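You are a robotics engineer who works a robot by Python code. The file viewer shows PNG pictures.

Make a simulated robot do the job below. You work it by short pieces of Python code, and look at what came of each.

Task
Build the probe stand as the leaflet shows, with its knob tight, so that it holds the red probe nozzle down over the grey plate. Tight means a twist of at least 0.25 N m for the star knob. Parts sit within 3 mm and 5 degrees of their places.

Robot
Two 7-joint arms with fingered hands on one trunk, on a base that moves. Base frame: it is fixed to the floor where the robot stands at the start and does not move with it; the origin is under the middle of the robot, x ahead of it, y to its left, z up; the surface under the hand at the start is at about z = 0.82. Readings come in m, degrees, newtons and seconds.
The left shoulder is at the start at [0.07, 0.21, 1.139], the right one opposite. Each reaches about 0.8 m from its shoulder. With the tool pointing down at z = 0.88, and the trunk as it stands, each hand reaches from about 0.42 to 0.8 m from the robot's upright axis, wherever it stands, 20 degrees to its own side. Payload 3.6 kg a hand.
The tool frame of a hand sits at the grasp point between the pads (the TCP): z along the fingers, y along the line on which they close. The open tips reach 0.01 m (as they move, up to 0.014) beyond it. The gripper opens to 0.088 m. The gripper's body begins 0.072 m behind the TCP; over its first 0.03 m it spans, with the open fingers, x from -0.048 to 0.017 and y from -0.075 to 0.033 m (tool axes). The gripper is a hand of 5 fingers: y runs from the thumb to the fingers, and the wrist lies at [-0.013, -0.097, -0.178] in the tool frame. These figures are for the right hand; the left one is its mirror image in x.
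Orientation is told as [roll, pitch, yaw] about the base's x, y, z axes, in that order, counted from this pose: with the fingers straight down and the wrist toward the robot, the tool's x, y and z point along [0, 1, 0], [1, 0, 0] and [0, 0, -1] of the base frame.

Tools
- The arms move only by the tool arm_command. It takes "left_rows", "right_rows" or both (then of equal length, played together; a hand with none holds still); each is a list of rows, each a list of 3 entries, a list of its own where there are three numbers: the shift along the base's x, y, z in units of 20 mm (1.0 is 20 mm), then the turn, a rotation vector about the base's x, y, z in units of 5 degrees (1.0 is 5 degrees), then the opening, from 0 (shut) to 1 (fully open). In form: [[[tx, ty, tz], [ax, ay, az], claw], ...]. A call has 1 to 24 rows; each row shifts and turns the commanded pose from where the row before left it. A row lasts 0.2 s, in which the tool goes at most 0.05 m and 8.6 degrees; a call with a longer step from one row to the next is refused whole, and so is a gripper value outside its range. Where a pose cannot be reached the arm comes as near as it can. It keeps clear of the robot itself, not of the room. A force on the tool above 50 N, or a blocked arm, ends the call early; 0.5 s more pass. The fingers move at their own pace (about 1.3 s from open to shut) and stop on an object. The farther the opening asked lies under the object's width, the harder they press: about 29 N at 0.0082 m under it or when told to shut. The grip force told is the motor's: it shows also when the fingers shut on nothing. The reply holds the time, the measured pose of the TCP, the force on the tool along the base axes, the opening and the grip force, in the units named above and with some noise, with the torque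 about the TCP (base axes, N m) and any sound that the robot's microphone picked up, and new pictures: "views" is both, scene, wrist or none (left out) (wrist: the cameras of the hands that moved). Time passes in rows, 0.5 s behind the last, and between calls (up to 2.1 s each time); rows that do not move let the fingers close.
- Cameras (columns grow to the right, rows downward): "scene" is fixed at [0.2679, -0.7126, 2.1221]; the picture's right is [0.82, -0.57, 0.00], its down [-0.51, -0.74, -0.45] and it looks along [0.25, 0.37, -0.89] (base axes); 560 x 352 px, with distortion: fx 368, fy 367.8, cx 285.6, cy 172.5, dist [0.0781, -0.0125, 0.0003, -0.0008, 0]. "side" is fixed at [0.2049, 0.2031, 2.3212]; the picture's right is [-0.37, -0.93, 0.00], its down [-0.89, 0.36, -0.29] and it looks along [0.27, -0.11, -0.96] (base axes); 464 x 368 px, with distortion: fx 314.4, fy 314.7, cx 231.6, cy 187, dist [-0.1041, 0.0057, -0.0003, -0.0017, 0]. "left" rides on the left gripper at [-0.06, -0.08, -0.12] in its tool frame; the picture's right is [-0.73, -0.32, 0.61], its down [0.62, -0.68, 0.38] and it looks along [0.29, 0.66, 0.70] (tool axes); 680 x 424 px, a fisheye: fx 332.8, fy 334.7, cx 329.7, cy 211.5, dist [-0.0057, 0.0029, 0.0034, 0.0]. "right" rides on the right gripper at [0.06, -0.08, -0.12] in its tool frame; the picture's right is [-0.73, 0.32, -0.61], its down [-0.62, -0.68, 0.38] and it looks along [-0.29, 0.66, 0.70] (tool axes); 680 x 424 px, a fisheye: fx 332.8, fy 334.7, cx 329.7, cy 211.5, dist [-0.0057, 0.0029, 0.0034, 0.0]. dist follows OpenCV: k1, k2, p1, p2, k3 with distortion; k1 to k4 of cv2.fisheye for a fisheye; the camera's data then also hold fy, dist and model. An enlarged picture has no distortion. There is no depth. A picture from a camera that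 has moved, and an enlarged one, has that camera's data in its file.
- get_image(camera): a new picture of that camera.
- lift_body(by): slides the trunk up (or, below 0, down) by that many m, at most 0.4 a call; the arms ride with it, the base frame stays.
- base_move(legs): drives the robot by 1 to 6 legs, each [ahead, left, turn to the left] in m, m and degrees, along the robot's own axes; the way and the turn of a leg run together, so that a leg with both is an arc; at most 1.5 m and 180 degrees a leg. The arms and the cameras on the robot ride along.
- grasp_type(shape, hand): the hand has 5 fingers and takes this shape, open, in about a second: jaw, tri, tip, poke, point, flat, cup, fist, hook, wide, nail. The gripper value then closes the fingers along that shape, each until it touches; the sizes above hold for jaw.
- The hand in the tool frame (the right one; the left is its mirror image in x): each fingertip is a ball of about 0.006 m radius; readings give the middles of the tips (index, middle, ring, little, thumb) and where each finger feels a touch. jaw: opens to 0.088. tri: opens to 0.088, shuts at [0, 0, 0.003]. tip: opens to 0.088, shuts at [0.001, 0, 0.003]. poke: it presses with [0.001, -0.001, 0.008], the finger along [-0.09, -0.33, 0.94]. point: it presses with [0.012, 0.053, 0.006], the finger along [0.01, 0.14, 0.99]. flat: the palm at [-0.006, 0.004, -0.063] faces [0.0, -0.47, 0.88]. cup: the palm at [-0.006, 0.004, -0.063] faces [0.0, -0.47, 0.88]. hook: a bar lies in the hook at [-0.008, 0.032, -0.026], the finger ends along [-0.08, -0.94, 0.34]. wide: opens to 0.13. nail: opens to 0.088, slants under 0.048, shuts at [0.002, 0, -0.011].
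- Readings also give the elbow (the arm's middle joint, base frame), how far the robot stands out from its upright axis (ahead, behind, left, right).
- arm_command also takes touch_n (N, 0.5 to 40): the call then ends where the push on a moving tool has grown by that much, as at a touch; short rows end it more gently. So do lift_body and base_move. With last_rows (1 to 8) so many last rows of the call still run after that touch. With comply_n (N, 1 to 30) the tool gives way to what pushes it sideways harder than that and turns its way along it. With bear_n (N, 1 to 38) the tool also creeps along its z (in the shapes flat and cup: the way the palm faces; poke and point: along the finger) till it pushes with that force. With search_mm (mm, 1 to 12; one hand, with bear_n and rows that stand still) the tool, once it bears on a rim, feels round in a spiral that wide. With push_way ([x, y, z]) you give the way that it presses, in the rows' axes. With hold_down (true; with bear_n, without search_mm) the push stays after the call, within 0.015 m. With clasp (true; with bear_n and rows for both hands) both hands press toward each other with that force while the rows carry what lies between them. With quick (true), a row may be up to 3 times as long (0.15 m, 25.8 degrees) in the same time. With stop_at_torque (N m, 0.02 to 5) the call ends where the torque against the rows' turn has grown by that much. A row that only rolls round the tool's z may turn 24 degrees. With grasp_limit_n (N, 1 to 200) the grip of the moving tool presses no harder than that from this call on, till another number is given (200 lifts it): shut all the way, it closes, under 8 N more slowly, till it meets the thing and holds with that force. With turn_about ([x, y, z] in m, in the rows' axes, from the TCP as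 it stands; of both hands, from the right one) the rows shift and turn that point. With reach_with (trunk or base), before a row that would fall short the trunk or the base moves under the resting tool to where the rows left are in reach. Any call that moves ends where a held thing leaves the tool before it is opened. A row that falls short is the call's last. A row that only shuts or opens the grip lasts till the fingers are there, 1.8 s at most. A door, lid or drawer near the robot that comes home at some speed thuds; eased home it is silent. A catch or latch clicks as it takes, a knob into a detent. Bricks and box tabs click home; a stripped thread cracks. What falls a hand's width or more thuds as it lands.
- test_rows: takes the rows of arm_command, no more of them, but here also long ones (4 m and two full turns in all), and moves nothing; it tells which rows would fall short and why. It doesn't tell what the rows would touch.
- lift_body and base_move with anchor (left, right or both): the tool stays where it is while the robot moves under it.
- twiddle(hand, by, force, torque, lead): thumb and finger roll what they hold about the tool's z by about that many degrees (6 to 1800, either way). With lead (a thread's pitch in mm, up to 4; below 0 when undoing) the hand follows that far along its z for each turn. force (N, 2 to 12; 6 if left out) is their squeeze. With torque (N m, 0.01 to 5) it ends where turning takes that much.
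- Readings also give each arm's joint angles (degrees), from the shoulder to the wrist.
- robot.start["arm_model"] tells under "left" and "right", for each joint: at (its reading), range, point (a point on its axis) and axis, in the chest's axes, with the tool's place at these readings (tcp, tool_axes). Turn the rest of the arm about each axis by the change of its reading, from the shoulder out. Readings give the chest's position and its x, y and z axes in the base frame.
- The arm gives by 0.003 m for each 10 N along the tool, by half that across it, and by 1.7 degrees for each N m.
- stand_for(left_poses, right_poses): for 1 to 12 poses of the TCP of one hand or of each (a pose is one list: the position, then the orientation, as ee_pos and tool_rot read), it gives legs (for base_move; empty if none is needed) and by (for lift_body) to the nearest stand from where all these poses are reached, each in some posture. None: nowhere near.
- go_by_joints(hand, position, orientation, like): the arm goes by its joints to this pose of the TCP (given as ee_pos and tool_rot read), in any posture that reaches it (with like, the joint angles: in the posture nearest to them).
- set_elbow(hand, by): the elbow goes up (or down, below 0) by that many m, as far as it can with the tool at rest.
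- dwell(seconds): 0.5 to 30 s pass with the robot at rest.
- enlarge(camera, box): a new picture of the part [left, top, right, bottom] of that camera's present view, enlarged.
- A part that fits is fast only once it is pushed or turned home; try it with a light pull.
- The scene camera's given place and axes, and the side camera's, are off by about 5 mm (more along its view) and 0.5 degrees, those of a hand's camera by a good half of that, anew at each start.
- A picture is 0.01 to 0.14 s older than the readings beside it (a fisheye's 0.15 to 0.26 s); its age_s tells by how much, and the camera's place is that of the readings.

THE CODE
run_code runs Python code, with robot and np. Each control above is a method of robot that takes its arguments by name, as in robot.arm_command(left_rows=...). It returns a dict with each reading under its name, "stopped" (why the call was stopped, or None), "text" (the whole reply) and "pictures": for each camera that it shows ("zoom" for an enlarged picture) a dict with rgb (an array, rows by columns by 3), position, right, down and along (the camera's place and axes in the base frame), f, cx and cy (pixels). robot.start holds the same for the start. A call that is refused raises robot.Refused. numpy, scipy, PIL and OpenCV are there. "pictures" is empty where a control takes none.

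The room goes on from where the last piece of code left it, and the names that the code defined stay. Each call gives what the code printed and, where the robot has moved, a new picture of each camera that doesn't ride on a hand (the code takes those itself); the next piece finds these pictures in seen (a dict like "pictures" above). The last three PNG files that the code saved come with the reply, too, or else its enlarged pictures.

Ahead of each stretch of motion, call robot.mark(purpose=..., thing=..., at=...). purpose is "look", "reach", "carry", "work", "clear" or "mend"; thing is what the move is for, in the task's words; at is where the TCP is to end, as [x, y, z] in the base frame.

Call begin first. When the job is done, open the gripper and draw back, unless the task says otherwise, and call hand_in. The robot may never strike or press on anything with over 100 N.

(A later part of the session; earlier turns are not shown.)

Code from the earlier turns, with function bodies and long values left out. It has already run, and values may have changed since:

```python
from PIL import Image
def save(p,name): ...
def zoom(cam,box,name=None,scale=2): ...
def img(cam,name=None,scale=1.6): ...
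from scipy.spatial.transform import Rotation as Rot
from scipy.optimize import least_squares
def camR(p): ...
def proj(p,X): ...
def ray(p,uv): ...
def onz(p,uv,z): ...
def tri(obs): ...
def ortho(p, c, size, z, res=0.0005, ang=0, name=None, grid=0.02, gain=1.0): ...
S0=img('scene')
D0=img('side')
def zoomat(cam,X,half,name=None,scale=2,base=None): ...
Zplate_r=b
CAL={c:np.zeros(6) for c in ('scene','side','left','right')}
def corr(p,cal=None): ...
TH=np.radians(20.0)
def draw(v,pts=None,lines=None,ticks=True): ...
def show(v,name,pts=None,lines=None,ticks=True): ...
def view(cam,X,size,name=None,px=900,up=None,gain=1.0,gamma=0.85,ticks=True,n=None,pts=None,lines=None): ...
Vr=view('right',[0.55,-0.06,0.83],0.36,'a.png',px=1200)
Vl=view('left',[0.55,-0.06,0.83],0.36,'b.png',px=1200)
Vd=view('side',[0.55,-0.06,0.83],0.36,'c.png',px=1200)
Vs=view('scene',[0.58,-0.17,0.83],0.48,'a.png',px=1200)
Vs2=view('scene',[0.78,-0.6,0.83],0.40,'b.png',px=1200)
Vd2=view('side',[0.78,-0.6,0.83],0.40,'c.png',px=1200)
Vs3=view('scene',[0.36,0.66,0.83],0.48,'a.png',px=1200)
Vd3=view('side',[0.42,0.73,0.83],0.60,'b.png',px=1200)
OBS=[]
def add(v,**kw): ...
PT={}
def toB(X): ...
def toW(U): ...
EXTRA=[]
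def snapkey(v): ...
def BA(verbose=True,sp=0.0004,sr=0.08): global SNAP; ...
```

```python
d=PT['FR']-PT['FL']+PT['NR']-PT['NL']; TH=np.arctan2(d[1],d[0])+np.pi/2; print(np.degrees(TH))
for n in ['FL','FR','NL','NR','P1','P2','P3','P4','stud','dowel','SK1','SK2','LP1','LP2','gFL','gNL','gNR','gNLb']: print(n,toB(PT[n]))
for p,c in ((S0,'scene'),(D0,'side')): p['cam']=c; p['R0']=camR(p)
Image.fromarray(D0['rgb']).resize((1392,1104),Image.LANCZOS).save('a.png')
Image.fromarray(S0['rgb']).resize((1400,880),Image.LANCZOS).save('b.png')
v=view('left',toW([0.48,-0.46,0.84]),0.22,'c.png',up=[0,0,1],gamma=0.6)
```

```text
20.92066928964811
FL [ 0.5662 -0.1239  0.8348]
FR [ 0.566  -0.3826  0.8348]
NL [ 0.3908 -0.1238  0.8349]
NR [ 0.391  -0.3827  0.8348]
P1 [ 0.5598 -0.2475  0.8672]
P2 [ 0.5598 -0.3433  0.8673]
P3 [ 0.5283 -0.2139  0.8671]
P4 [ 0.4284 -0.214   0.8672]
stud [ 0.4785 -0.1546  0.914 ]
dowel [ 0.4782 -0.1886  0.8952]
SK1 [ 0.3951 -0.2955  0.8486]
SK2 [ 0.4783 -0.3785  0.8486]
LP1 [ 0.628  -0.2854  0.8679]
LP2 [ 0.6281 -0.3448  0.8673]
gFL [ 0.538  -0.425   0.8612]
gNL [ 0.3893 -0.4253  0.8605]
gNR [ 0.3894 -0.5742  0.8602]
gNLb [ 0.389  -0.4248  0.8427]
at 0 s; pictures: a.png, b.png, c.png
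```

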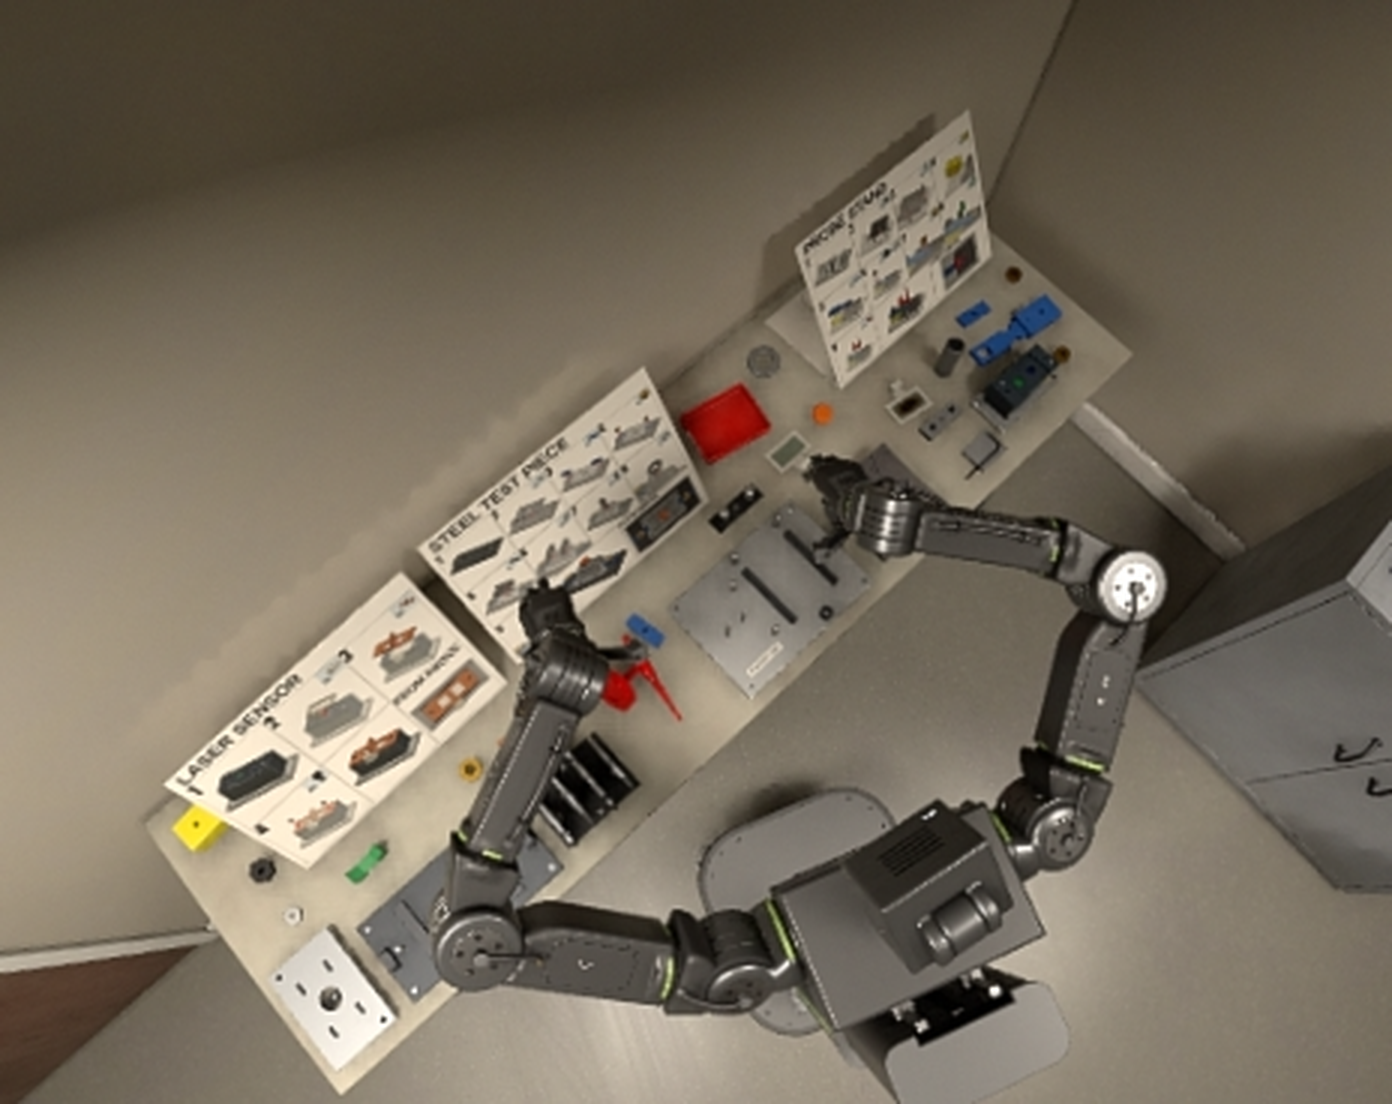

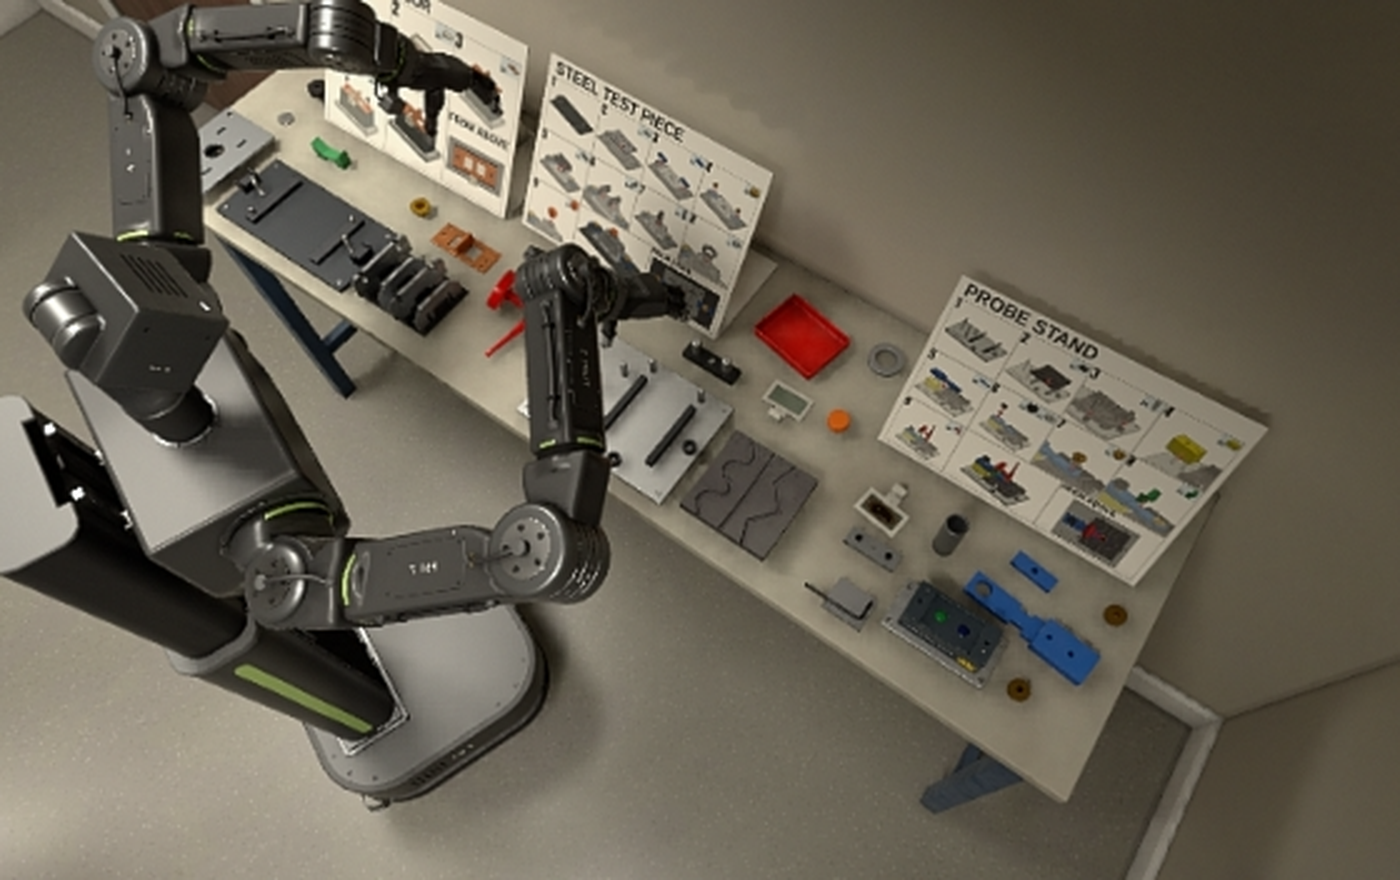

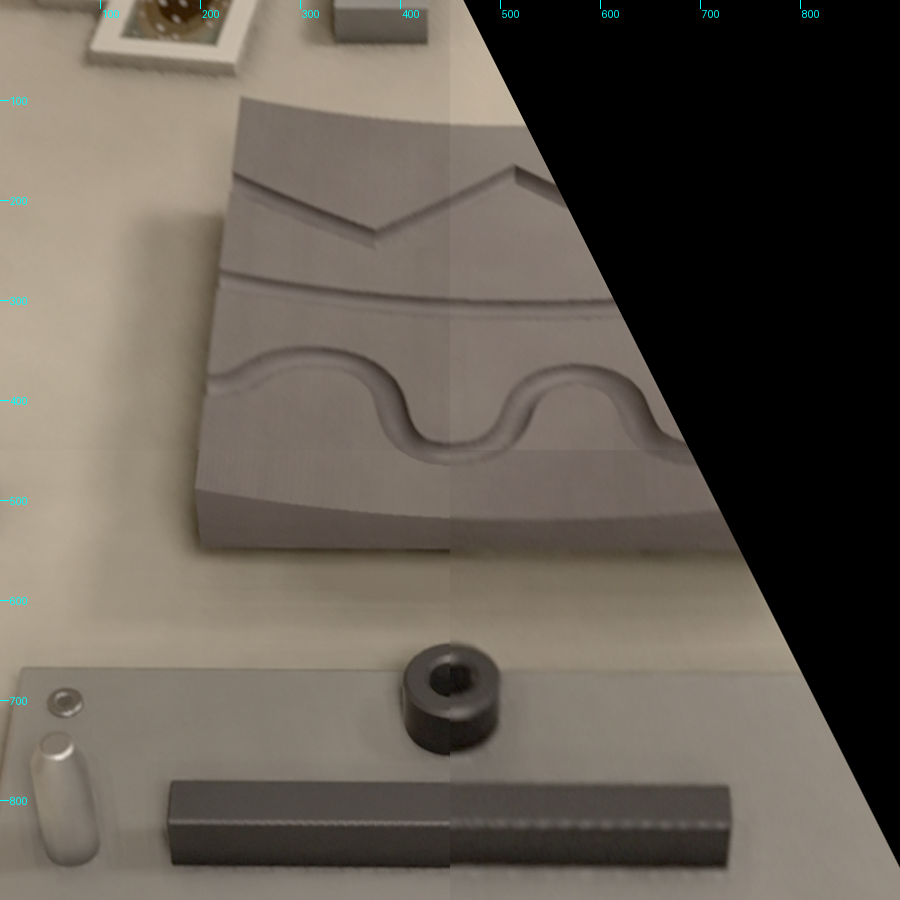

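```python
Vl4=v
add(Vl4,gFL=(195,489),FR=(65,702),SK2=(452,678),P2=(57,745))
sd=lambda u,v:((u+.5)/3-.5,(v+.5)/3-.5); sc=lambda u,v:((u+.5)/2.5-.5,(v+.5)/2.5-.5)
for n,a_,b_ in [('probe TL',(795,247),(962,276)),('probe TR',(969,110),(1269,427)),('probe BL',(840,388),(877,439)),('probe BR',(993,256),(1133,586)),('steel TL',(418,548),(552,53)),('steel TR',(643,367),(773,173)),('steel BR',(708,503),(716,337)),('laser TR',(403,572),(528,45)),('laser BR',(504,680),(504,218)),('laser BL',(306,868),(325,118)),('bench NR',(1132,353),(1063,797))]:
    X,e=tri([(corr(D0),sd(*a_)),(corr(S0),sc(*b_))]); print(n,toB(X),e)
print('laser TL',toB(onz(corr(D0),sd(164,785),1.07)))
for n,uv in [('cab',(1137,675)),('cab2',(1335,888)),('wall',(1230,560)),('wall',(1075,420)),('lwall',(0,972)),('lwall',(215,940))]: print(n,toB(onz(corr(D0),sd(*uv),0)))
for uv in [(1130,690),(1192,730),(1140,875),(925,805),(352,395)]: print('floor',toB(onz(corr(S0),sc(*uv),0)))
print('bench', [toB(onz(corr(D0),sd(*uv),0.825)) for uv in [(145,823),(341,1093),(1132,353)]])
print('plate bottom far-left', toB(tri([(corr(Vl4),(201,547)),(corr(Zplate_r),(498/2,210/2))])[0]))
# kinematic model
RT0=np.array([[0,1,0],[1,0,0],[0,0,-1.]])
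def rpy2R(r): return Rot.from_euler('xyz',r,degrees=True).as_matrix()@RT0
def R2rpy(R): return Rot.from_matrix(R@RT0.T).as_euler('xyz',degrees=True)
AM=robot.start['arm_model']
def fk(h,q,full=False):
    m=AM[h]; R=np.eye(3); t=np.zeros(3); pts=[]
    for i in range(7):
        a=np.array(m['axis'][i]); a=a/np.linalg.norm(a); p=np.array(m['point'][i]); pts.append(R@p+t)
        Ri=Rot.from_rotvec(a*np.radians(q[i]-m['at'][i])).as_matrix()
        t=R@(p-Ri@p)+t; R=R@Ri
    A=np.array(m['tool_axes']).T
    return (R@np.array(m['tcp'])+t,R@A,np.array(pts)) if full else (R@np.array(m['tcp'])+t,R@A)
def ik(h,p,R,q0,w=0.02):
    rg=np.array(AM[h]['range']); mid=rg.mean(1); hw=(rg[:,1]-rg[:,0])/2
    def f(q):
        pp,RR=fk(h,q); return np.r_[(pp-p)*1000,np.degrees(Rot.from_matrix(RR@R.T).as_rotvec())*3,w*((q-mid)/hw)**4*10,0.002*(q-q0)]
    s=least_squares(f,np.clip(q0,rg[:,0]+.1,rg[:,1]-.1),bounds=(rg[:,0],rg[:,1]),max_nfev=60)
    r=f(s.x); return s.x,np.linalg.norm(r[:3]),np.linalg.norm(r[3:6])/3
def RB(r): return Rot.from_euler('z',TH).as_matrix()@rpy2R(r)   # orientation given in bench axes
def ikB(h,U,r,stand,zc=1.139,q0=None,head=0):
    Rz=Rot.from_euler('z',-head,degrees=True).as_matrix()
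    p=Rz@(np.array(U)-np.array([stand[0],stand[1],zc])); R=Rz@(rpy2R(r) if np.ndim(r)==1 else r)
    return ik(h,p,R,np.array(AM[h]['at']) if q0 is None else q0)
for zc in (1.139,1.25):
  for su in (-0.05,-0.12):
    for h,U,r in [('left',[0.463,-0.413,0.85],[-5,0,0]),('right',[0.463,-0.587,0.85],[5,0,0]),('left',[0.478,-0.21,0.86],[-5,0,0]),('right',[0.478,-0.383,0.86],[5,0,0])]:
        q,e1,e2=ikB(h,U,r,(su,-0.39),zc); print(zc,su,h,q.round(0),round(e1,1),round(e2,1))
```

```text
probe TL [ 0.8171 -0.6047  1.0852] [0.0024 0.0024]
probe TR [ 0.8199 -1.0201  1.0893] [0.0004 0.0004]
probe BL [ 0.6682 -0.606   0.8278] [0.0027 0.0027]
probe BR [ 0.6697 -1.0215  0.8331] [0.0004 0.0004]
steel TL [0.8198 0.1236 1.0877] [0.0015 0.0015]
steel TR [ 0.8187 -0.2914  1.0871] [0.001 0.001]
steel BR [ 0.6724 -0.2889  0.8264] [0.0029 0.0029]
laser TR [0.8051 0.1596 1.0935] [0.0002 0.0002]
laser BR [0.6653 0.1593 0.8265] [0.0034 0.0034]
laser BL [0.6467 0.5743 0.8301] [0.0014 0.0014]
bench NR [ 0.3574 -1.0621  0.8305] [0.0017 0.0017]
laser TL [0.8014 0.5849 1.07  ]
cab [-0.1879 -1.0031  0.    ]
cab2 [-0.9033 -0.9751  0.    ]
wall [-0.1692 -1.4369  0.    ]
wall [ 0.3887 -1.4291  0.    ]
lwall [1.1714 1.5815 0.    ]
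lwall [0.8755 1.1014 0.    ]
floor [ 0.8753 -1.2762  0.    ]
floor [ 0.8733 -1.4163  0.    ]
floor [ 0.5428 -1.4364  0.    ]
floor [ 0.402  -1.0239  0.    ]
floor [0.4132 0.6848 0.    ]
bench [array([0.8784, 0.7356, 0.825 ]), array([0.357 , 0.7353, 0.825 ]), array([ 0.3593, -1.0674,  0.825 ])]
plate bottom far-left [ 0.538  -0.425   0.8414]
1.139 -0.05 left [  98.   13. -121.  102.   49.  -61.  110.] 0.0 0.0
1.139 -0.05 right [  83.   57. -103.  116.   42.  -56.   78.] 0.0 0.0
1.139 -0.05 left [  88.   53. -107.  113.   45.  -56.   79.] 0.0 0.0
1.139 -0.05 right [  92.   19. -112.  102.   48.  -65.  100.] 0.0 0.0
1.139 -0.12 left [  95.   11. -118.   85.   55.  -54.   95.] 0.0 0.0
1.139 -0.12 right [ 78.  49. -95.  99.  49. -53.  66.] 0.0 0.0
1.139 -0.12 left [  87.   45. -105.   95.   53.  -50.   69.] 0.0 0.0
1.139 -0.12 right [  88.   16. -106.   84.   52.  -59.   85.] 0.0 0.0
1.25 -0.05 left [  81.   11. -122.   90.   35.  -58.  112.] 0.0 0.0
1.25 -0.05 right [  65.   52. -100.  104.   26.  -48.   83.] 0.0 0.0
1.25 -0.05 left [  69.   48. -103.  102.   29.  -49.   84.] 0.0 0.0
1.25 -0.05 right [  72.   18. -107.   90.   31.  -62.   98.] 0.0 0.0
1.25 -0.12 left [  81.    6. -122.   72.   44.  -47.  100.] 0.0 0.0
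1.25 -0.12 right [ 68.  43. -99.  86.  37. -42.  72.] 0.0 0.0
1.25 -0.12 left [  71.   40. -102.   84.   40.  -42.   73.] 0.0 0.0
1.25 -0.12 right [  72.   12. -104.   71.   39.  -53.   86.] 0.0 0.0
at 0 s; pictures: none, as the robot has not moved
```

```python
ST=robot.start
def pose(h,s=None):
    s=ST if s is None else s
    return np.array(s[h+'_ee_pos']),rpy2R(s[h+'_tool_rot'])
def tips(h,s=None):
    s=ST if s is None else s
    p,R=pose(h,s); return p+np.array(s[h+'_fingertips'])@R.T
p,R=pose('right')
v=view('scene',p+[0,0,0.05],0.24,'a.png',up=[0,0,1],gamma=0.55,pts=tips('right'))
v=view('right',p+[0.05,0,0.02],0.09,'b.png',gamma=0.55,pts=tips('right'),n=2)
v=view('left',p+[0,0,0.05],0.24,'c.png',up=[0,0,1],gamma=0.55,pts=tips('right'))
```

```text
at 0 s; pictures: a.png, b.png, c.png
```

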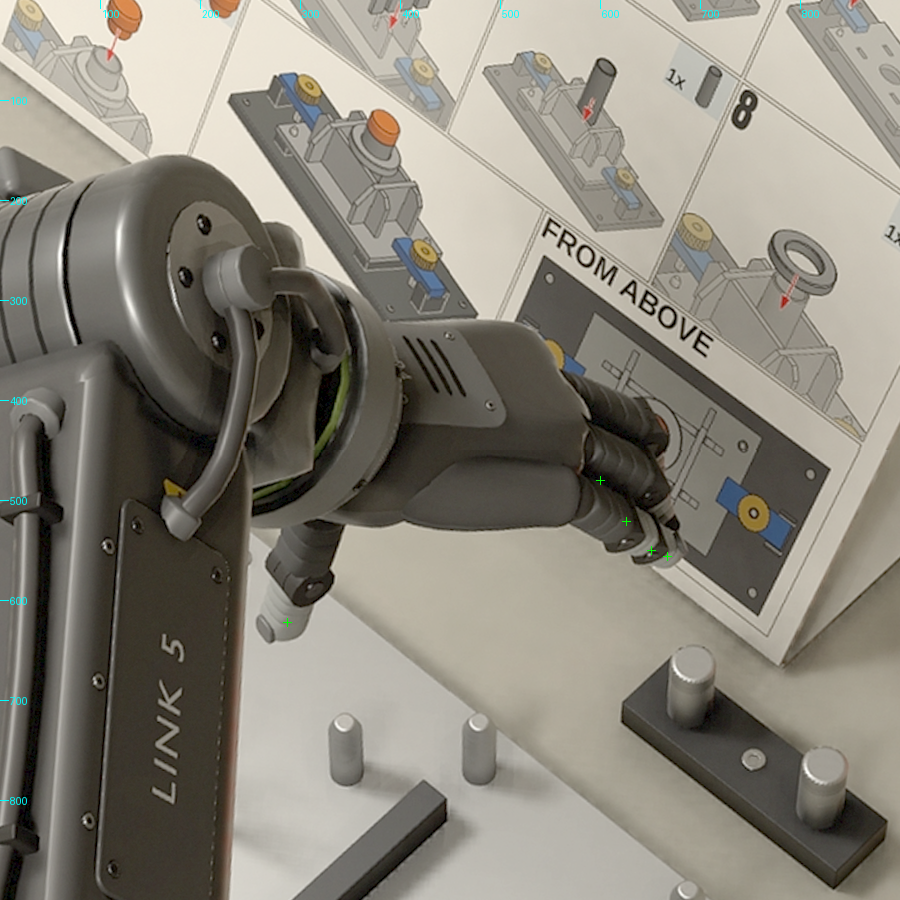

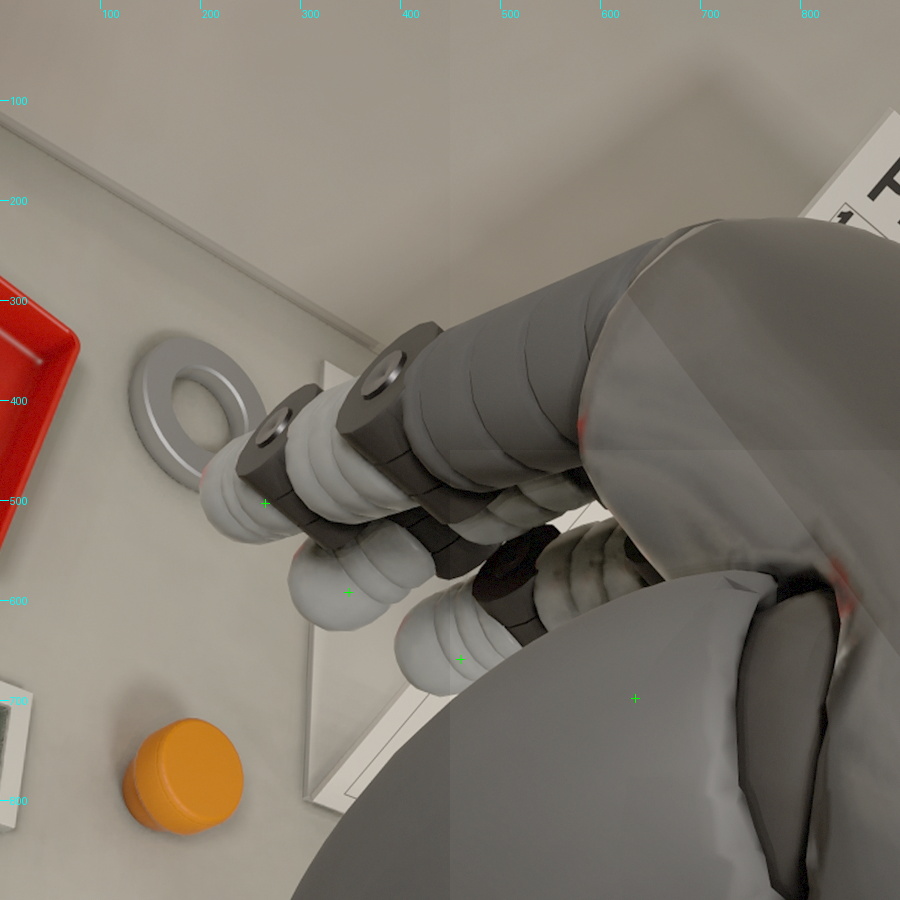

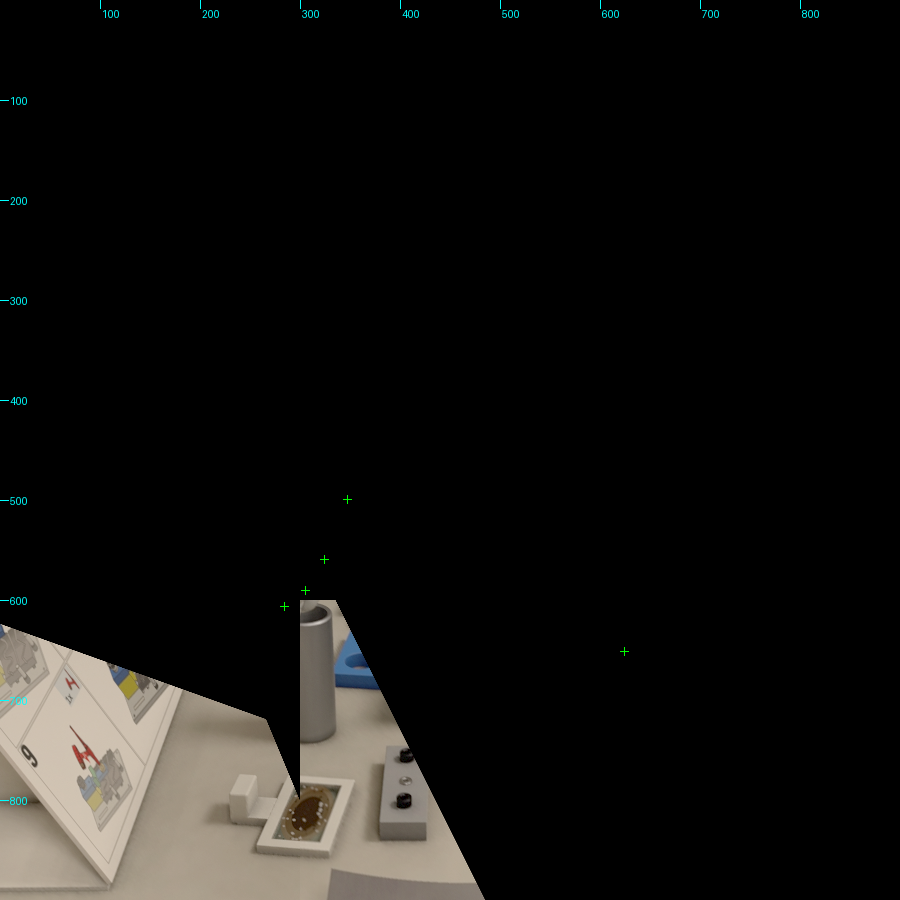

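```python
RZ=Rot.from_euler('z',TH).as_matrix()
def upd(r):
    global ST
    ST=r; return r
def poseB(h):
    p,R=pose(h); return toB(p),RZ.T@R
def tipsB(h): return toB(tips(h))
def standB():
    x,y,hd=ST['robot x, y, heading']; return toB([x,y,0])[:2],hd-np.degrees(TH)
def status(hs=('left','right'),tip=False):
    print('t',ST['clock'],'stopped:',ST['stopped'],'stand',standB()[0],round(standB()[1],2),'chest z',ST['chest position'][2])
    for h in hs:
        p,R=poseB(h); print(h,p,R2rpy(R).round(1),'F',toB(ST[h+'_force']).round(1),'T',toB(ST[h+'_torque']).round(2),'open',ST[h+'_opening'],'grip',ST[h+'_grasp_force'],'q',np.round(ST[h+'_joint angles']))
        if tip: print('   tips',np.array(ST[h+'_fingertips']).round(4).tolist())
    known=('clock','left_','right_','trunk','robot x','stands','chest')
    for l in ST['text'].split('\n'):
        if not l.startswith(known) or 'touch' in l: print('  |',l)
def leg_to(u,v,head=0.0):
    (u0,v0),h0=standB(); a=np.radians(h0); d=np.array([u-u0,v-v0]); d=np.array([[np.cos(a),np.sin(a)],[-np.sin(a),np.cos(a)]])@d
    t=np.radians(head-h0)
    V=np.eye(2) if abs(t)<1e-6 else np.array([[np.sin(t),-(1-np.cos(t))],[1-np.cos(t),np.sin(t)]])/t
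    l=np.linalg.solve(V,d); return [float(l[0]),float(l[1]),float(head-h0)]
def mark(purpose,thing,U): robot.mark(purpose=purpose,thing=thing,at=[float(x) for x in toW(U)])
OPEN={'left':1.0,'right':1.0}
def asR(r): return rpy2R(r) if np.ndim(r)==1 else np.array(r)
def plan(h,wps,v=0.035,w=7.0,n=None,start=None,ease=True):
    """wps: (pos,orient or None,opening or None[,speed]) in bench axes -> dense poses"""
    p,R=poseB(h) if start is None else start; P=[p]; Rs=[R]; O=[OPEN[h]]; L=[0]
    for wp in wps:
        q=np.array(wp[0],float); Rn=Rs[-1] if wp[1] is None else asR(wp[1]); o=O[-1] if wp[2] is None else wp[2]
        vv=wp[3] if len(wp)>3 else v
        ang=np.degrees(Rot.from_matrix(Rn@Rs[-1].T).magnitude())
        L.append(L[-1]+max(np.linalg.norm(q-P[-1])/vv,ang/w,abs(o-O[-1])*5,1e-3)); P.append(q); Rs.append(Rn); O.append(o)
    L=np.array(L); N=max(int(np.ceil(L[-1]+(1 if ease and L[-1]>2 else 0))),1)
    if n is not None: N=max(n,N)
    wt=np.ones(N)
    if ease and N>2: wt[0]=wt[-1]=0.5
    s=np.cumsum(wt)/wt.sum()*L[-1]; out=[(p,R,O[0])]
    for x in s:
        i=min(max(np.searchsorted(L,x-1e-9),1),len(L)-1); f=min((x-L[i-1])/(L[i]-L[i-1]),1)
        rv=Rot.from_matrix(Rs[i]@Rs[i-1].T).as_rotvec()
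        out.append((P[i-1]+f*(P[i]-P[i-1]),Rot.from_rotvec(rv*f).as_matrix()@Rs[i-1],O[i-1]+f*(O[i]-O[i-1])))
    return out
def torows(ps):
    rows=[]
    for (p0,R0_,_),(p1,R1,o) in zip(ps[:-1],ps[1:]):
        rv=np.degrees(Rot.from_matrix(R1@R0_.T).as_rotvec())
        rows.append([[float(x) for x in toW(p1-p0)/0.02],[float(x) for x in toW(rv)/5],float(np.clip(o,0,1))])
    return rows
def mkrows(left=None,right=None,v=0.035,w=7.0,hold=0):
    W={h:x for h,x in (('left',left),('right',right)) if x is not None}
    n=max(len(plan(h,x,v,w))-1 for h,x in W.items()); rows={}
    for h,x in W.items():
        r=torows(plan(h,x,v,w,n)); r+=[[[0,0,0],[0,0,0],r[-1][2]]]*hold; rows[h+'_rows']=r
    return rows
def send(rows,**kw):
    n=len(next(iter(rows.values()))); k=int(np.ceil(n/24)); e=np.linspace(0,n,k+1).round().astype(int)
    for i in range(k):
        r=upd(robot.arm_command(**{a:b[e[i]:e[i+1]] for a,b in rows.items()},**kw))
        for a,b in rows.items(): OPEN[a[:-5]]=b[e[i+1]-1][2]
        if r['stopped']: break
    return r
def go(left=None,right=None,v=0.035,w=7.0,hold=0,**kw): return send(mkrows(left,right,v,w,hold),**kw)
def test(left=None,right=None,v=0.035,w=7.0):
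    rows=mkrows(left,right,v,w); n=len(next(iter(rows.values())))
    if n>24: rows=mkrows(left,right,v*n/20,w*n/20)
    print(n,'rows:',robot.test_rows(**rows)['text'])
def rel(h,d,n=1,o=None,rv=(0,0,0)):
    o=OPEN[h] if o is None else o
    return [[[float(x) for x in toW(d)/0.02/n],[float(x) for x in toW(rv)/5/n],float(o)] for _ in range(n)]
BA(False)
leg=leg_to(-0.08,-0.39); print(leg)
mark('reach','grey plate',[0.4635,-0.59,0.848])
upd(robot.base_move(legs=[leg])); status()
```

```text
[-0.00845410933869745, -0.39934382898380544, 20.92066928964811]
t 3.0 stopped: None stand [-0.0816 -0.3903] -0.32 chest z 1.1391
left [ 0.432  -0.1461  1.1905] [-0.1  0.  -0.2] F [ 0.2 -0.3  0.1] T [-0.   -0.01  0.  ] open 0.0874 grip 0.1 q [ 136.   56. -105.  104.   93.  -81.   47.]
right [ 0.4716 -0.5172  1.1372] [ 0.   0.1 -0.4] F [-0.2  0.6 -0.2] T [ 0.02  0.02 -0.01] open 0.0876 grip 0.1 q [119.  39. -95. 100.  82. -81.  62.]
at 3 s; pictures: scene, side
```

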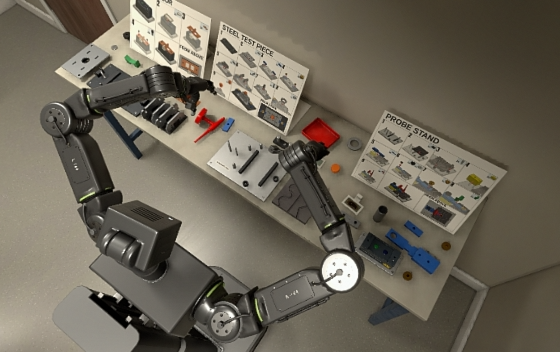

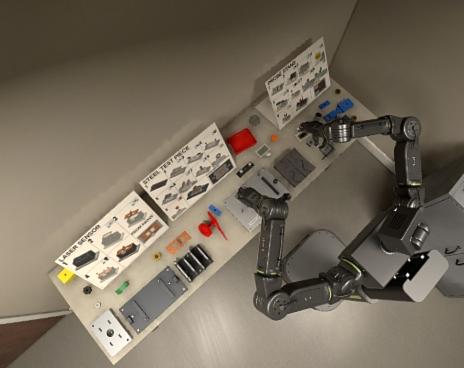

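```python
def PB(*names): return np.array([PT[n] for n in names])
V1=view('right',toW([0.48,-0.45,0.84]),0.34,'a.png',px=1200,n=3,gamma=0.7)
V2=view('left',toW([0.48,-0.36,0.84]),0.46,'b.png',px=1300,n=4,gamma=0.7)
V3=view('side',toW([0.48,-0.45,0.84]),0.34,'c.png',px=1200,gamma=0.7)
```

```text
at 3 s; pictures: a.png, b.png, c.png
```

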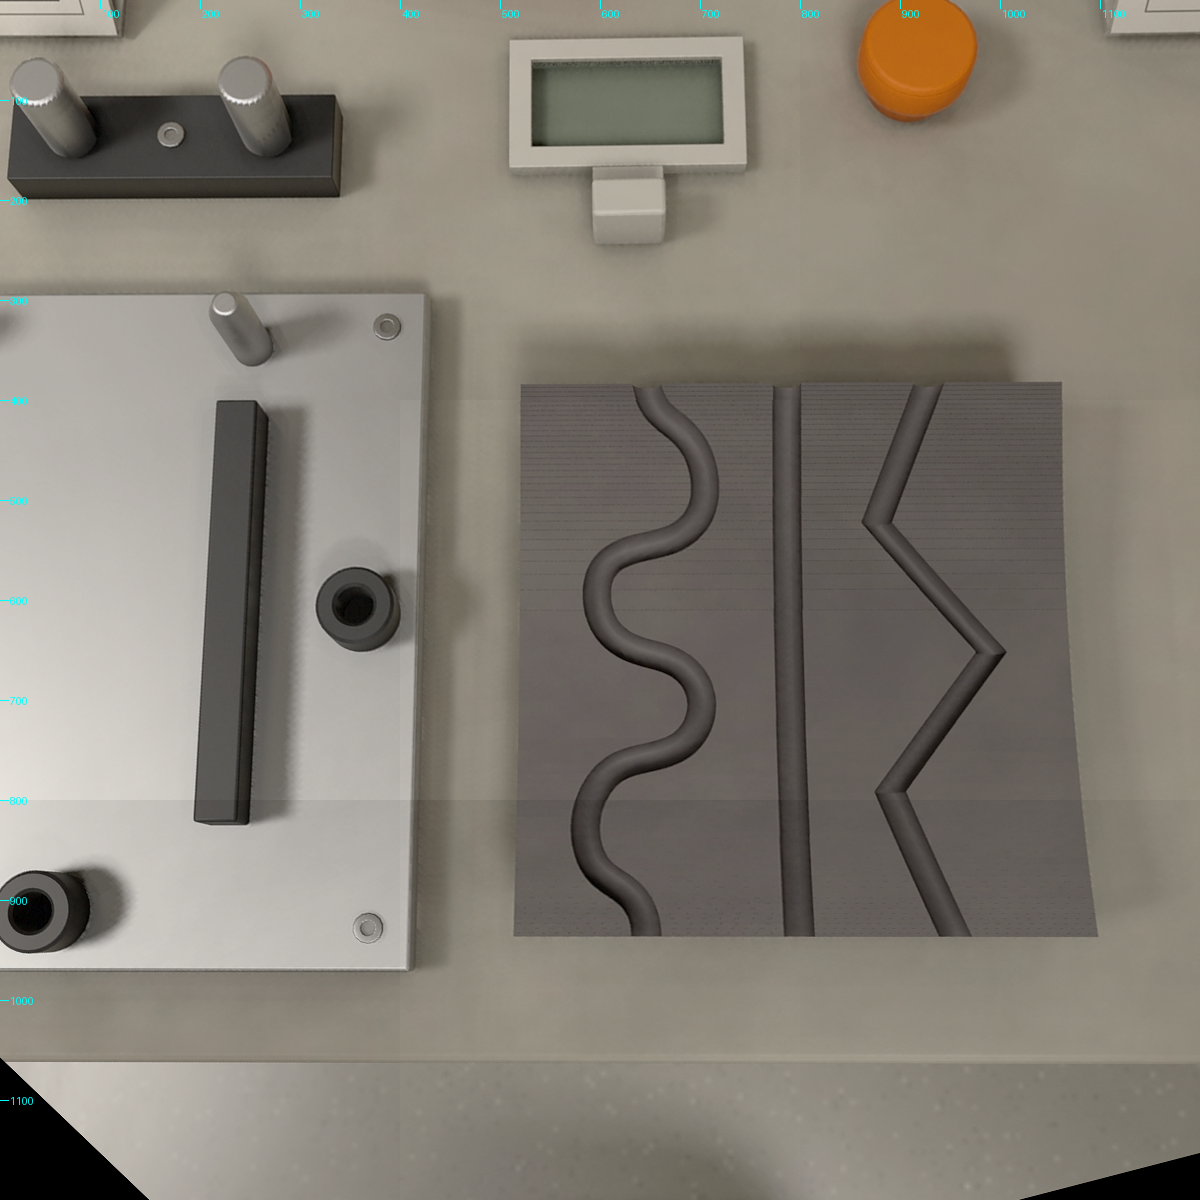

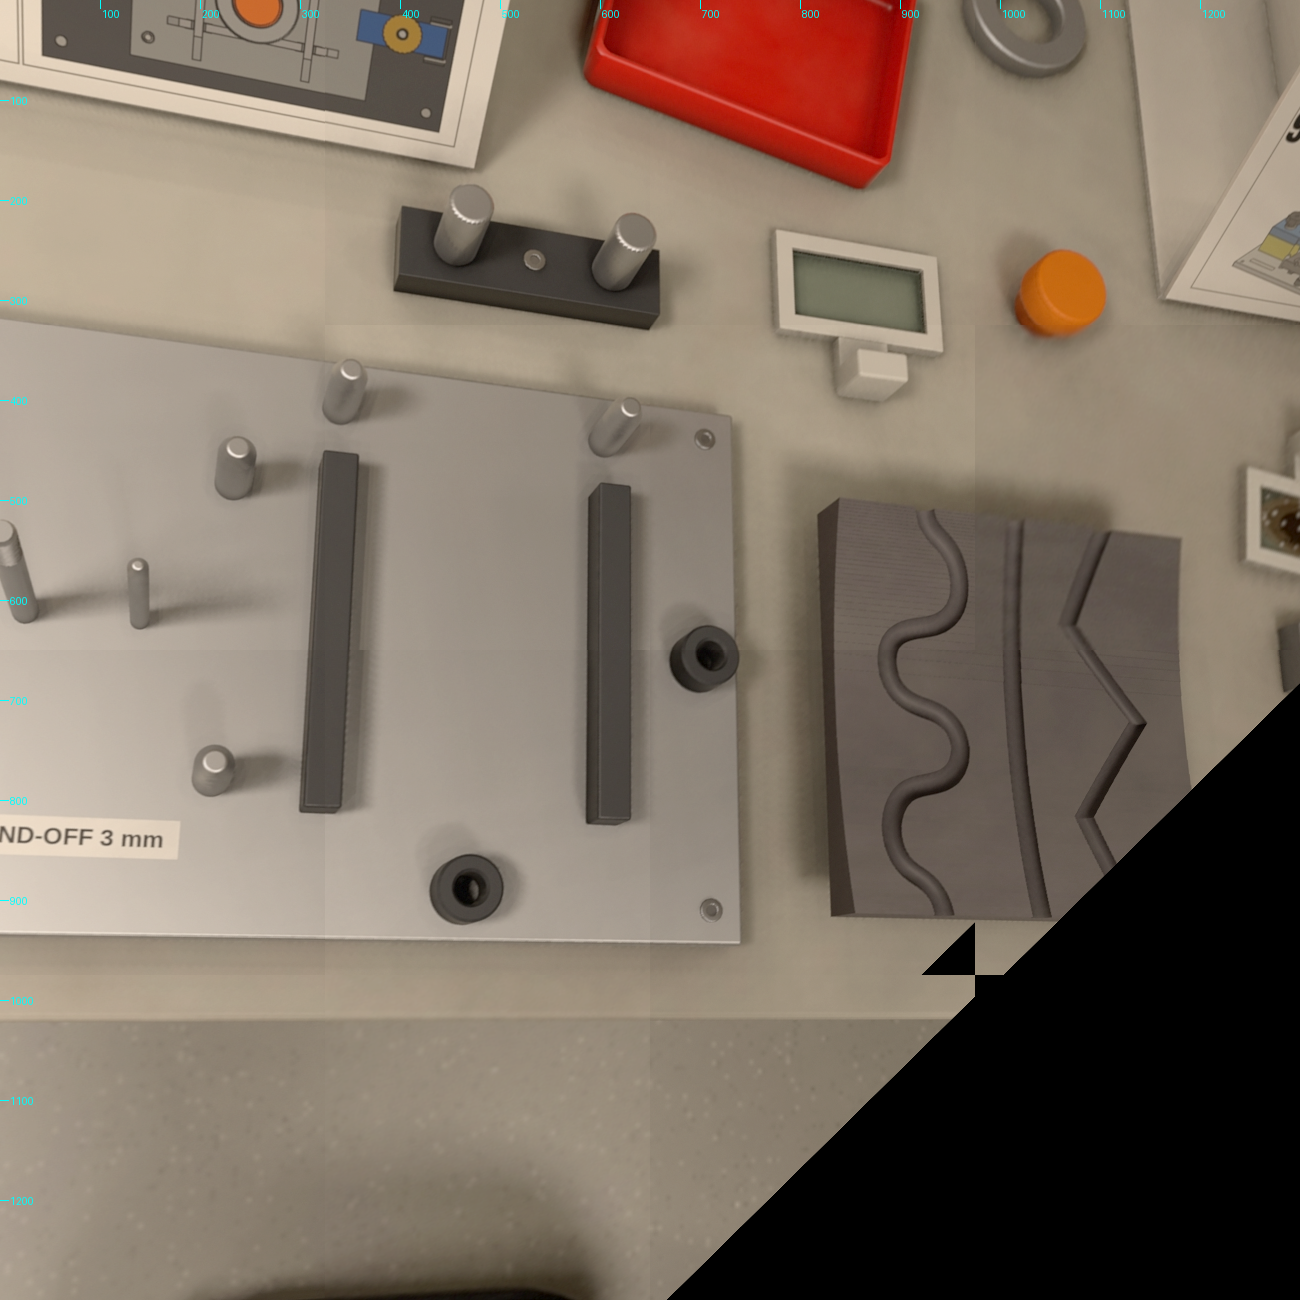

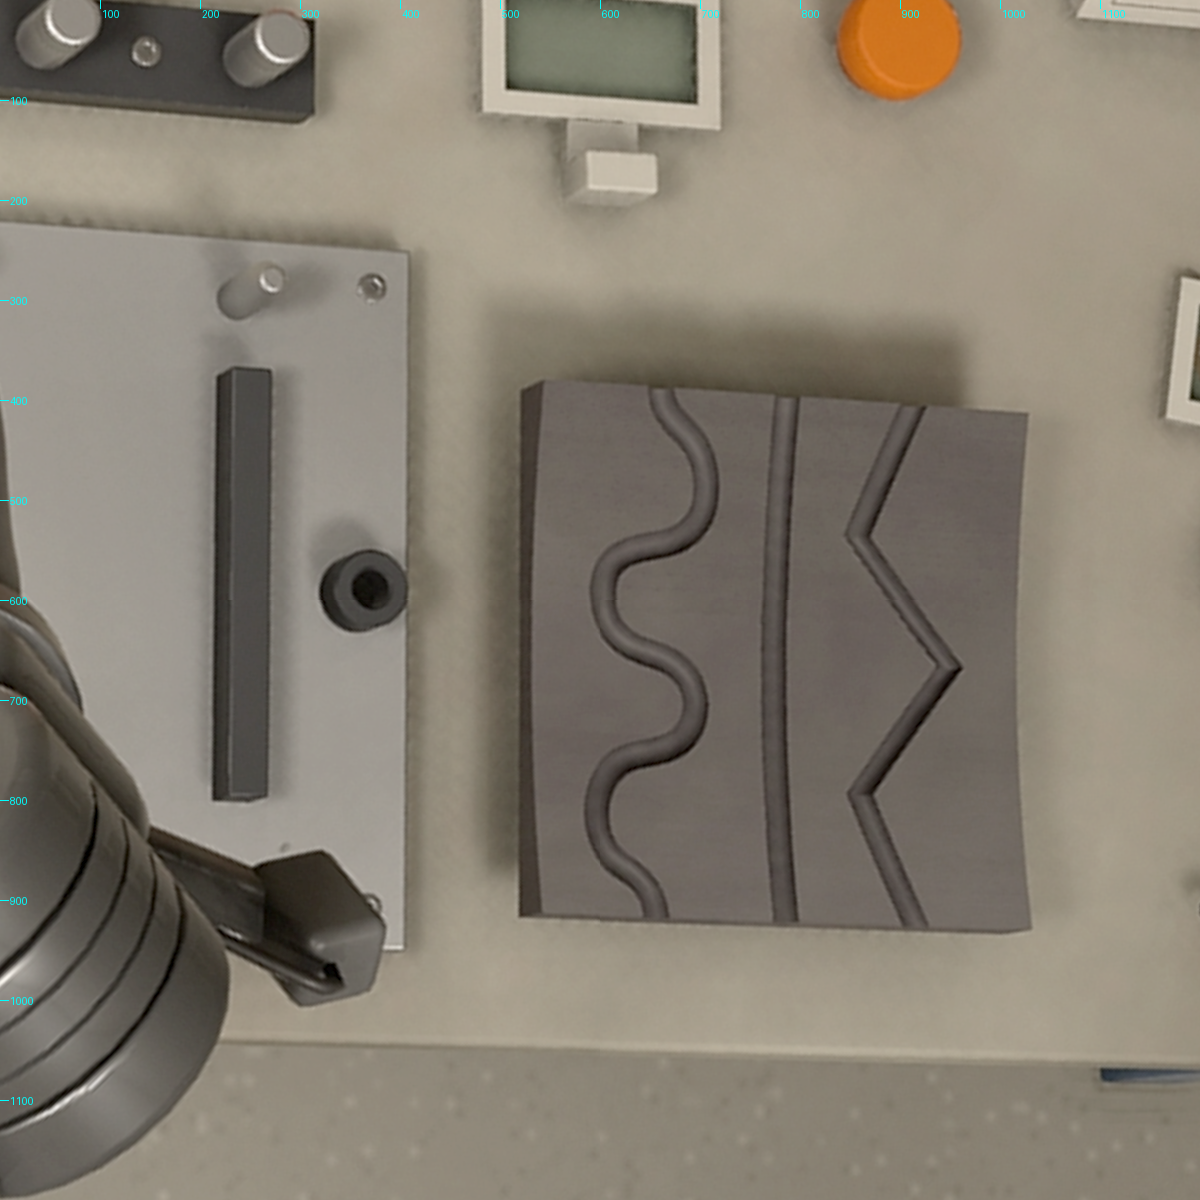

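```python
add(V1,FR=(387,326),NR=(368,928),P2=(224,303),HS=(171,134),LP1=(35,80),LP2=(245,79),SK1=(30,911),SK2=(354,606),r2a=(218,401),r2b=(255,401),r2c=(195,820),r2d=(237,820),gFL=(521,384),gFR=(1061,382),gNL=(514,936),gNR=(1098,936))
add(V2,FR=(705,439),NR=(711,910),P1=(351,369),P2=(631,407),P3=(238,447),P4=(215,762),dowel=(138,565),HS=(535,260),LP1=(472,202),LP2=(635,231),SK1=(471,888),SK2=(711,655),gFL=(839,498),gFR=(1181,539),gNL=(854,913),gNLb=(832,915),gFLb=(818,515),r1a=(324,452),r1b=(358,454),r2a=(604,484),r2b=(630,486))
add(V3,FR=(371,288),P2=(271,278),HS=(146,51),LP2=(282,37),SK2=(370,588),gFL=(544,380),gFR=(1028,414),gNL=(542,914),gNR=(1031,928),gNLb=(519,916),gFLb=(521,391))
add(Vl4,gFLb=(201,547),gFR=(241,97)); add(Vs,gFR=(1105,376))
BA()
for n in ['FL','FR','NL','NR','P1','P2','P3','P4','stud','dowel','SK1','SK2','LP1','LP2','HS','gFL','gFR','gNL','gNR','gNLb','gFLb','r1a','r2a','r2d']: print(n,toB(PT[n]))
test(left=[([0.463,-0.405,0.93],[-8,0,0],0.6),([0.463,-0.41,0.85],None,None)],right=[([0.463,-0.595,0.93],[10,0,0],0.6),([0.463,-0.59,0.85],None,None)])
print(rpy2R([-8,0,0]))
```

```text
scene [ 0.07 -0.22 -0.39] [ 6.5  0.4 -8.2]
side [ 0.42  0.04 -0.24] [-0.7  0.6  0.7]
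left [ 0.19 -0.11  0.22] [ 1.2 -0.1  4.2]
right [-0.01  0.06  0.08] [ 0.8 -0.7 -1.3]
rms mm 0.2806942596031019
  big scene LP1 [-1.2 -0.7]
  big left r2a [-0.9 -0.4]
FL [ 0.5683 -0.1263  0.8315]
FR [ 0.568  -0.3865  0.8314]
NL [ 0.3921 -0.1259  0.8316]
NR [ 0.3918 -0.3863  0.8314]
P1 [ 0.5618 -0.2503  0.8644]
P2 [ 0.5616 -0.3465  0.8646]
P3 [ 0.5301 -0.2166  0.8643]
P4 [ 0.4298 -0.2165  0.8644]
stud [ 0.4802 -0.1568  0.9113]
dowel [ 0.4799 -0.191   0.8926]
SK1 [ 0.3962 -0.2982  0.8465]
SK2 [ 0.4797 -0.3821  0.8457]
LP1 [ 0.6302 -0.2885  0.865 ]
LP2 [ 0.6306 -0.3486  0.8639]
HS [ 0.6301 -0.3186  0.8338]
gFL [ 0.5398 -0.4288  0.8579]
gFR [ 0.5396 -0.5786  0.8582]
gNL [ 0.3899 -0.4287  0.8577]
gNR [ 0.3899 -0.5787  0.8579]
gNLb [ 0.3899 -0.4283  0.8402]
gFLb [ 0.54   -0.4294  0.838 ]
r1a [ 0.5393 -0.2446  0.8469]
r2a [ 0.5394 -0.3412  0.8467]
r2d [ 0.4204 -0.3523  0.8458]
14 rows: every row is in reach
left fingertips at the last pose, as now bent (base frame): [[0.626, -0.205, 0.849], [0.622, -0.191, 0.846], [0.617, -0.178, 0.847], [0.61, -0.165, 0.861], [0.532, -0.235, 0.849]]
right fingertips at the last pose, as now bent (base frame): [[0.687, -0.363, 0.849], [0.693, -0.376, 0.846], [0.698, -0.389, 0.847], [0.702, -0.404, 0.86], [0.597, -0.404, 0.849]]
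[[ 0.      1.      0.    ]
 [ 0.9903  0.     -0.1392]
 [-0.1392  0.     -0.9903]]
at 3 s; pictures: scene, side
```

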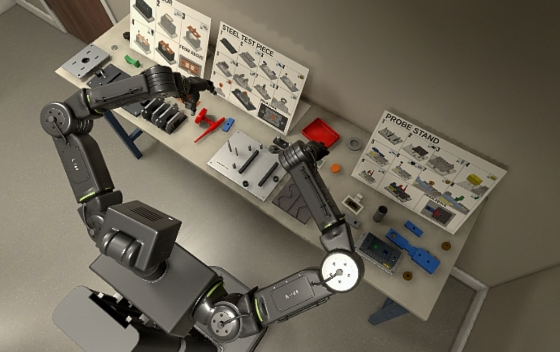

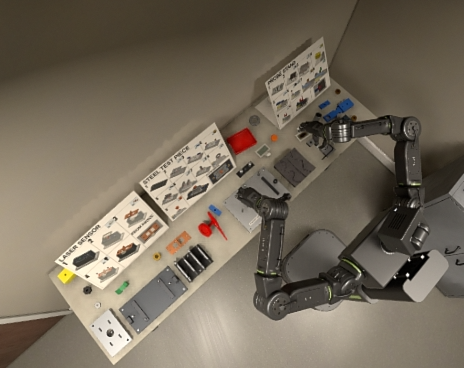

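```python
mark('reach','grey plate',[0.465,-0.594,0.845])
go(left=[([0.455,-0.33,1.02],[-5,0,0],0.8),([0.465,-0.405,0.94],[-8,0,0],0.6),([0.465,-0.411,0.90],None,None,0.025)],
   right=[([0.466,-0.59,1.0],[7,0,0],0.7),([0.465,-0.596,0.90],[10,0,0],0.6)],hold=1)
status(tip=True)
V4=view('right',toW([0.47,-0.50,0.85]),0.26,'a.png',px=1100,n=3,gamma=0.7,pts=np.r_[PB('gFL','gFR','gNL','gNR','FR','NR','SK2','P2'),tips('right'),tips('left')])
V5=view('left',toW([0.47,-0.48,0.85]),0.26,'b.png',px=1100,n=3,gamma=0.7,pts=np.r_[PB('gFL','gFR','gNL','gNR','FR','NR','SK2','P2'),tips('right'),tips('left')])
```

```text
t 7.0 stopped: None stand [-0.0816 -0.3903] -0.32 chest z 1.1405
left [ 0.4653 -0.4097  0.8994] [-7.9  0.1 -0. ] F [ 0.3 -0.2 -0.2] T [0.   0.01 0.03] open 0.0526 grip 0.1 q [ 106.   15. -120.  101.   58.  -55.  105.]
   tips [[-0.0043, 0.0322, 0.0034], [0.0085, 0.0323, 0.0031], [0.0228, 0.0328, 0.0003], [0.0351, 0.0354, -0.0104], [-0.0004, -0.0331, 0.0034]]
right [ 0.4651 -0.5966  0.9003] [10.1  0.1  0.2] F [-0.  -0.9  0.5] T [0.01 0.01 0.04] open 0.0547 grip 0.0 q [ 102.   57. -118.  112.   56.  -45.   75.]
   tips [[0.0053, 0.0325, 0.0052], [-0.0093, 0.033, 0.0027], [-0.0235, 0.0335, 0.0001], [-0.0359, 0.035, -0.0103], [0.0009, -0.0326, 0.0035]]
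  | left joints allow a turn about the tool's z of: [40.0, -90.0]
  | right joints allow a turn about the tool's z of: [110.0, -20.0]
at 7 s; pictures: scene, side, a.png, b.png
```

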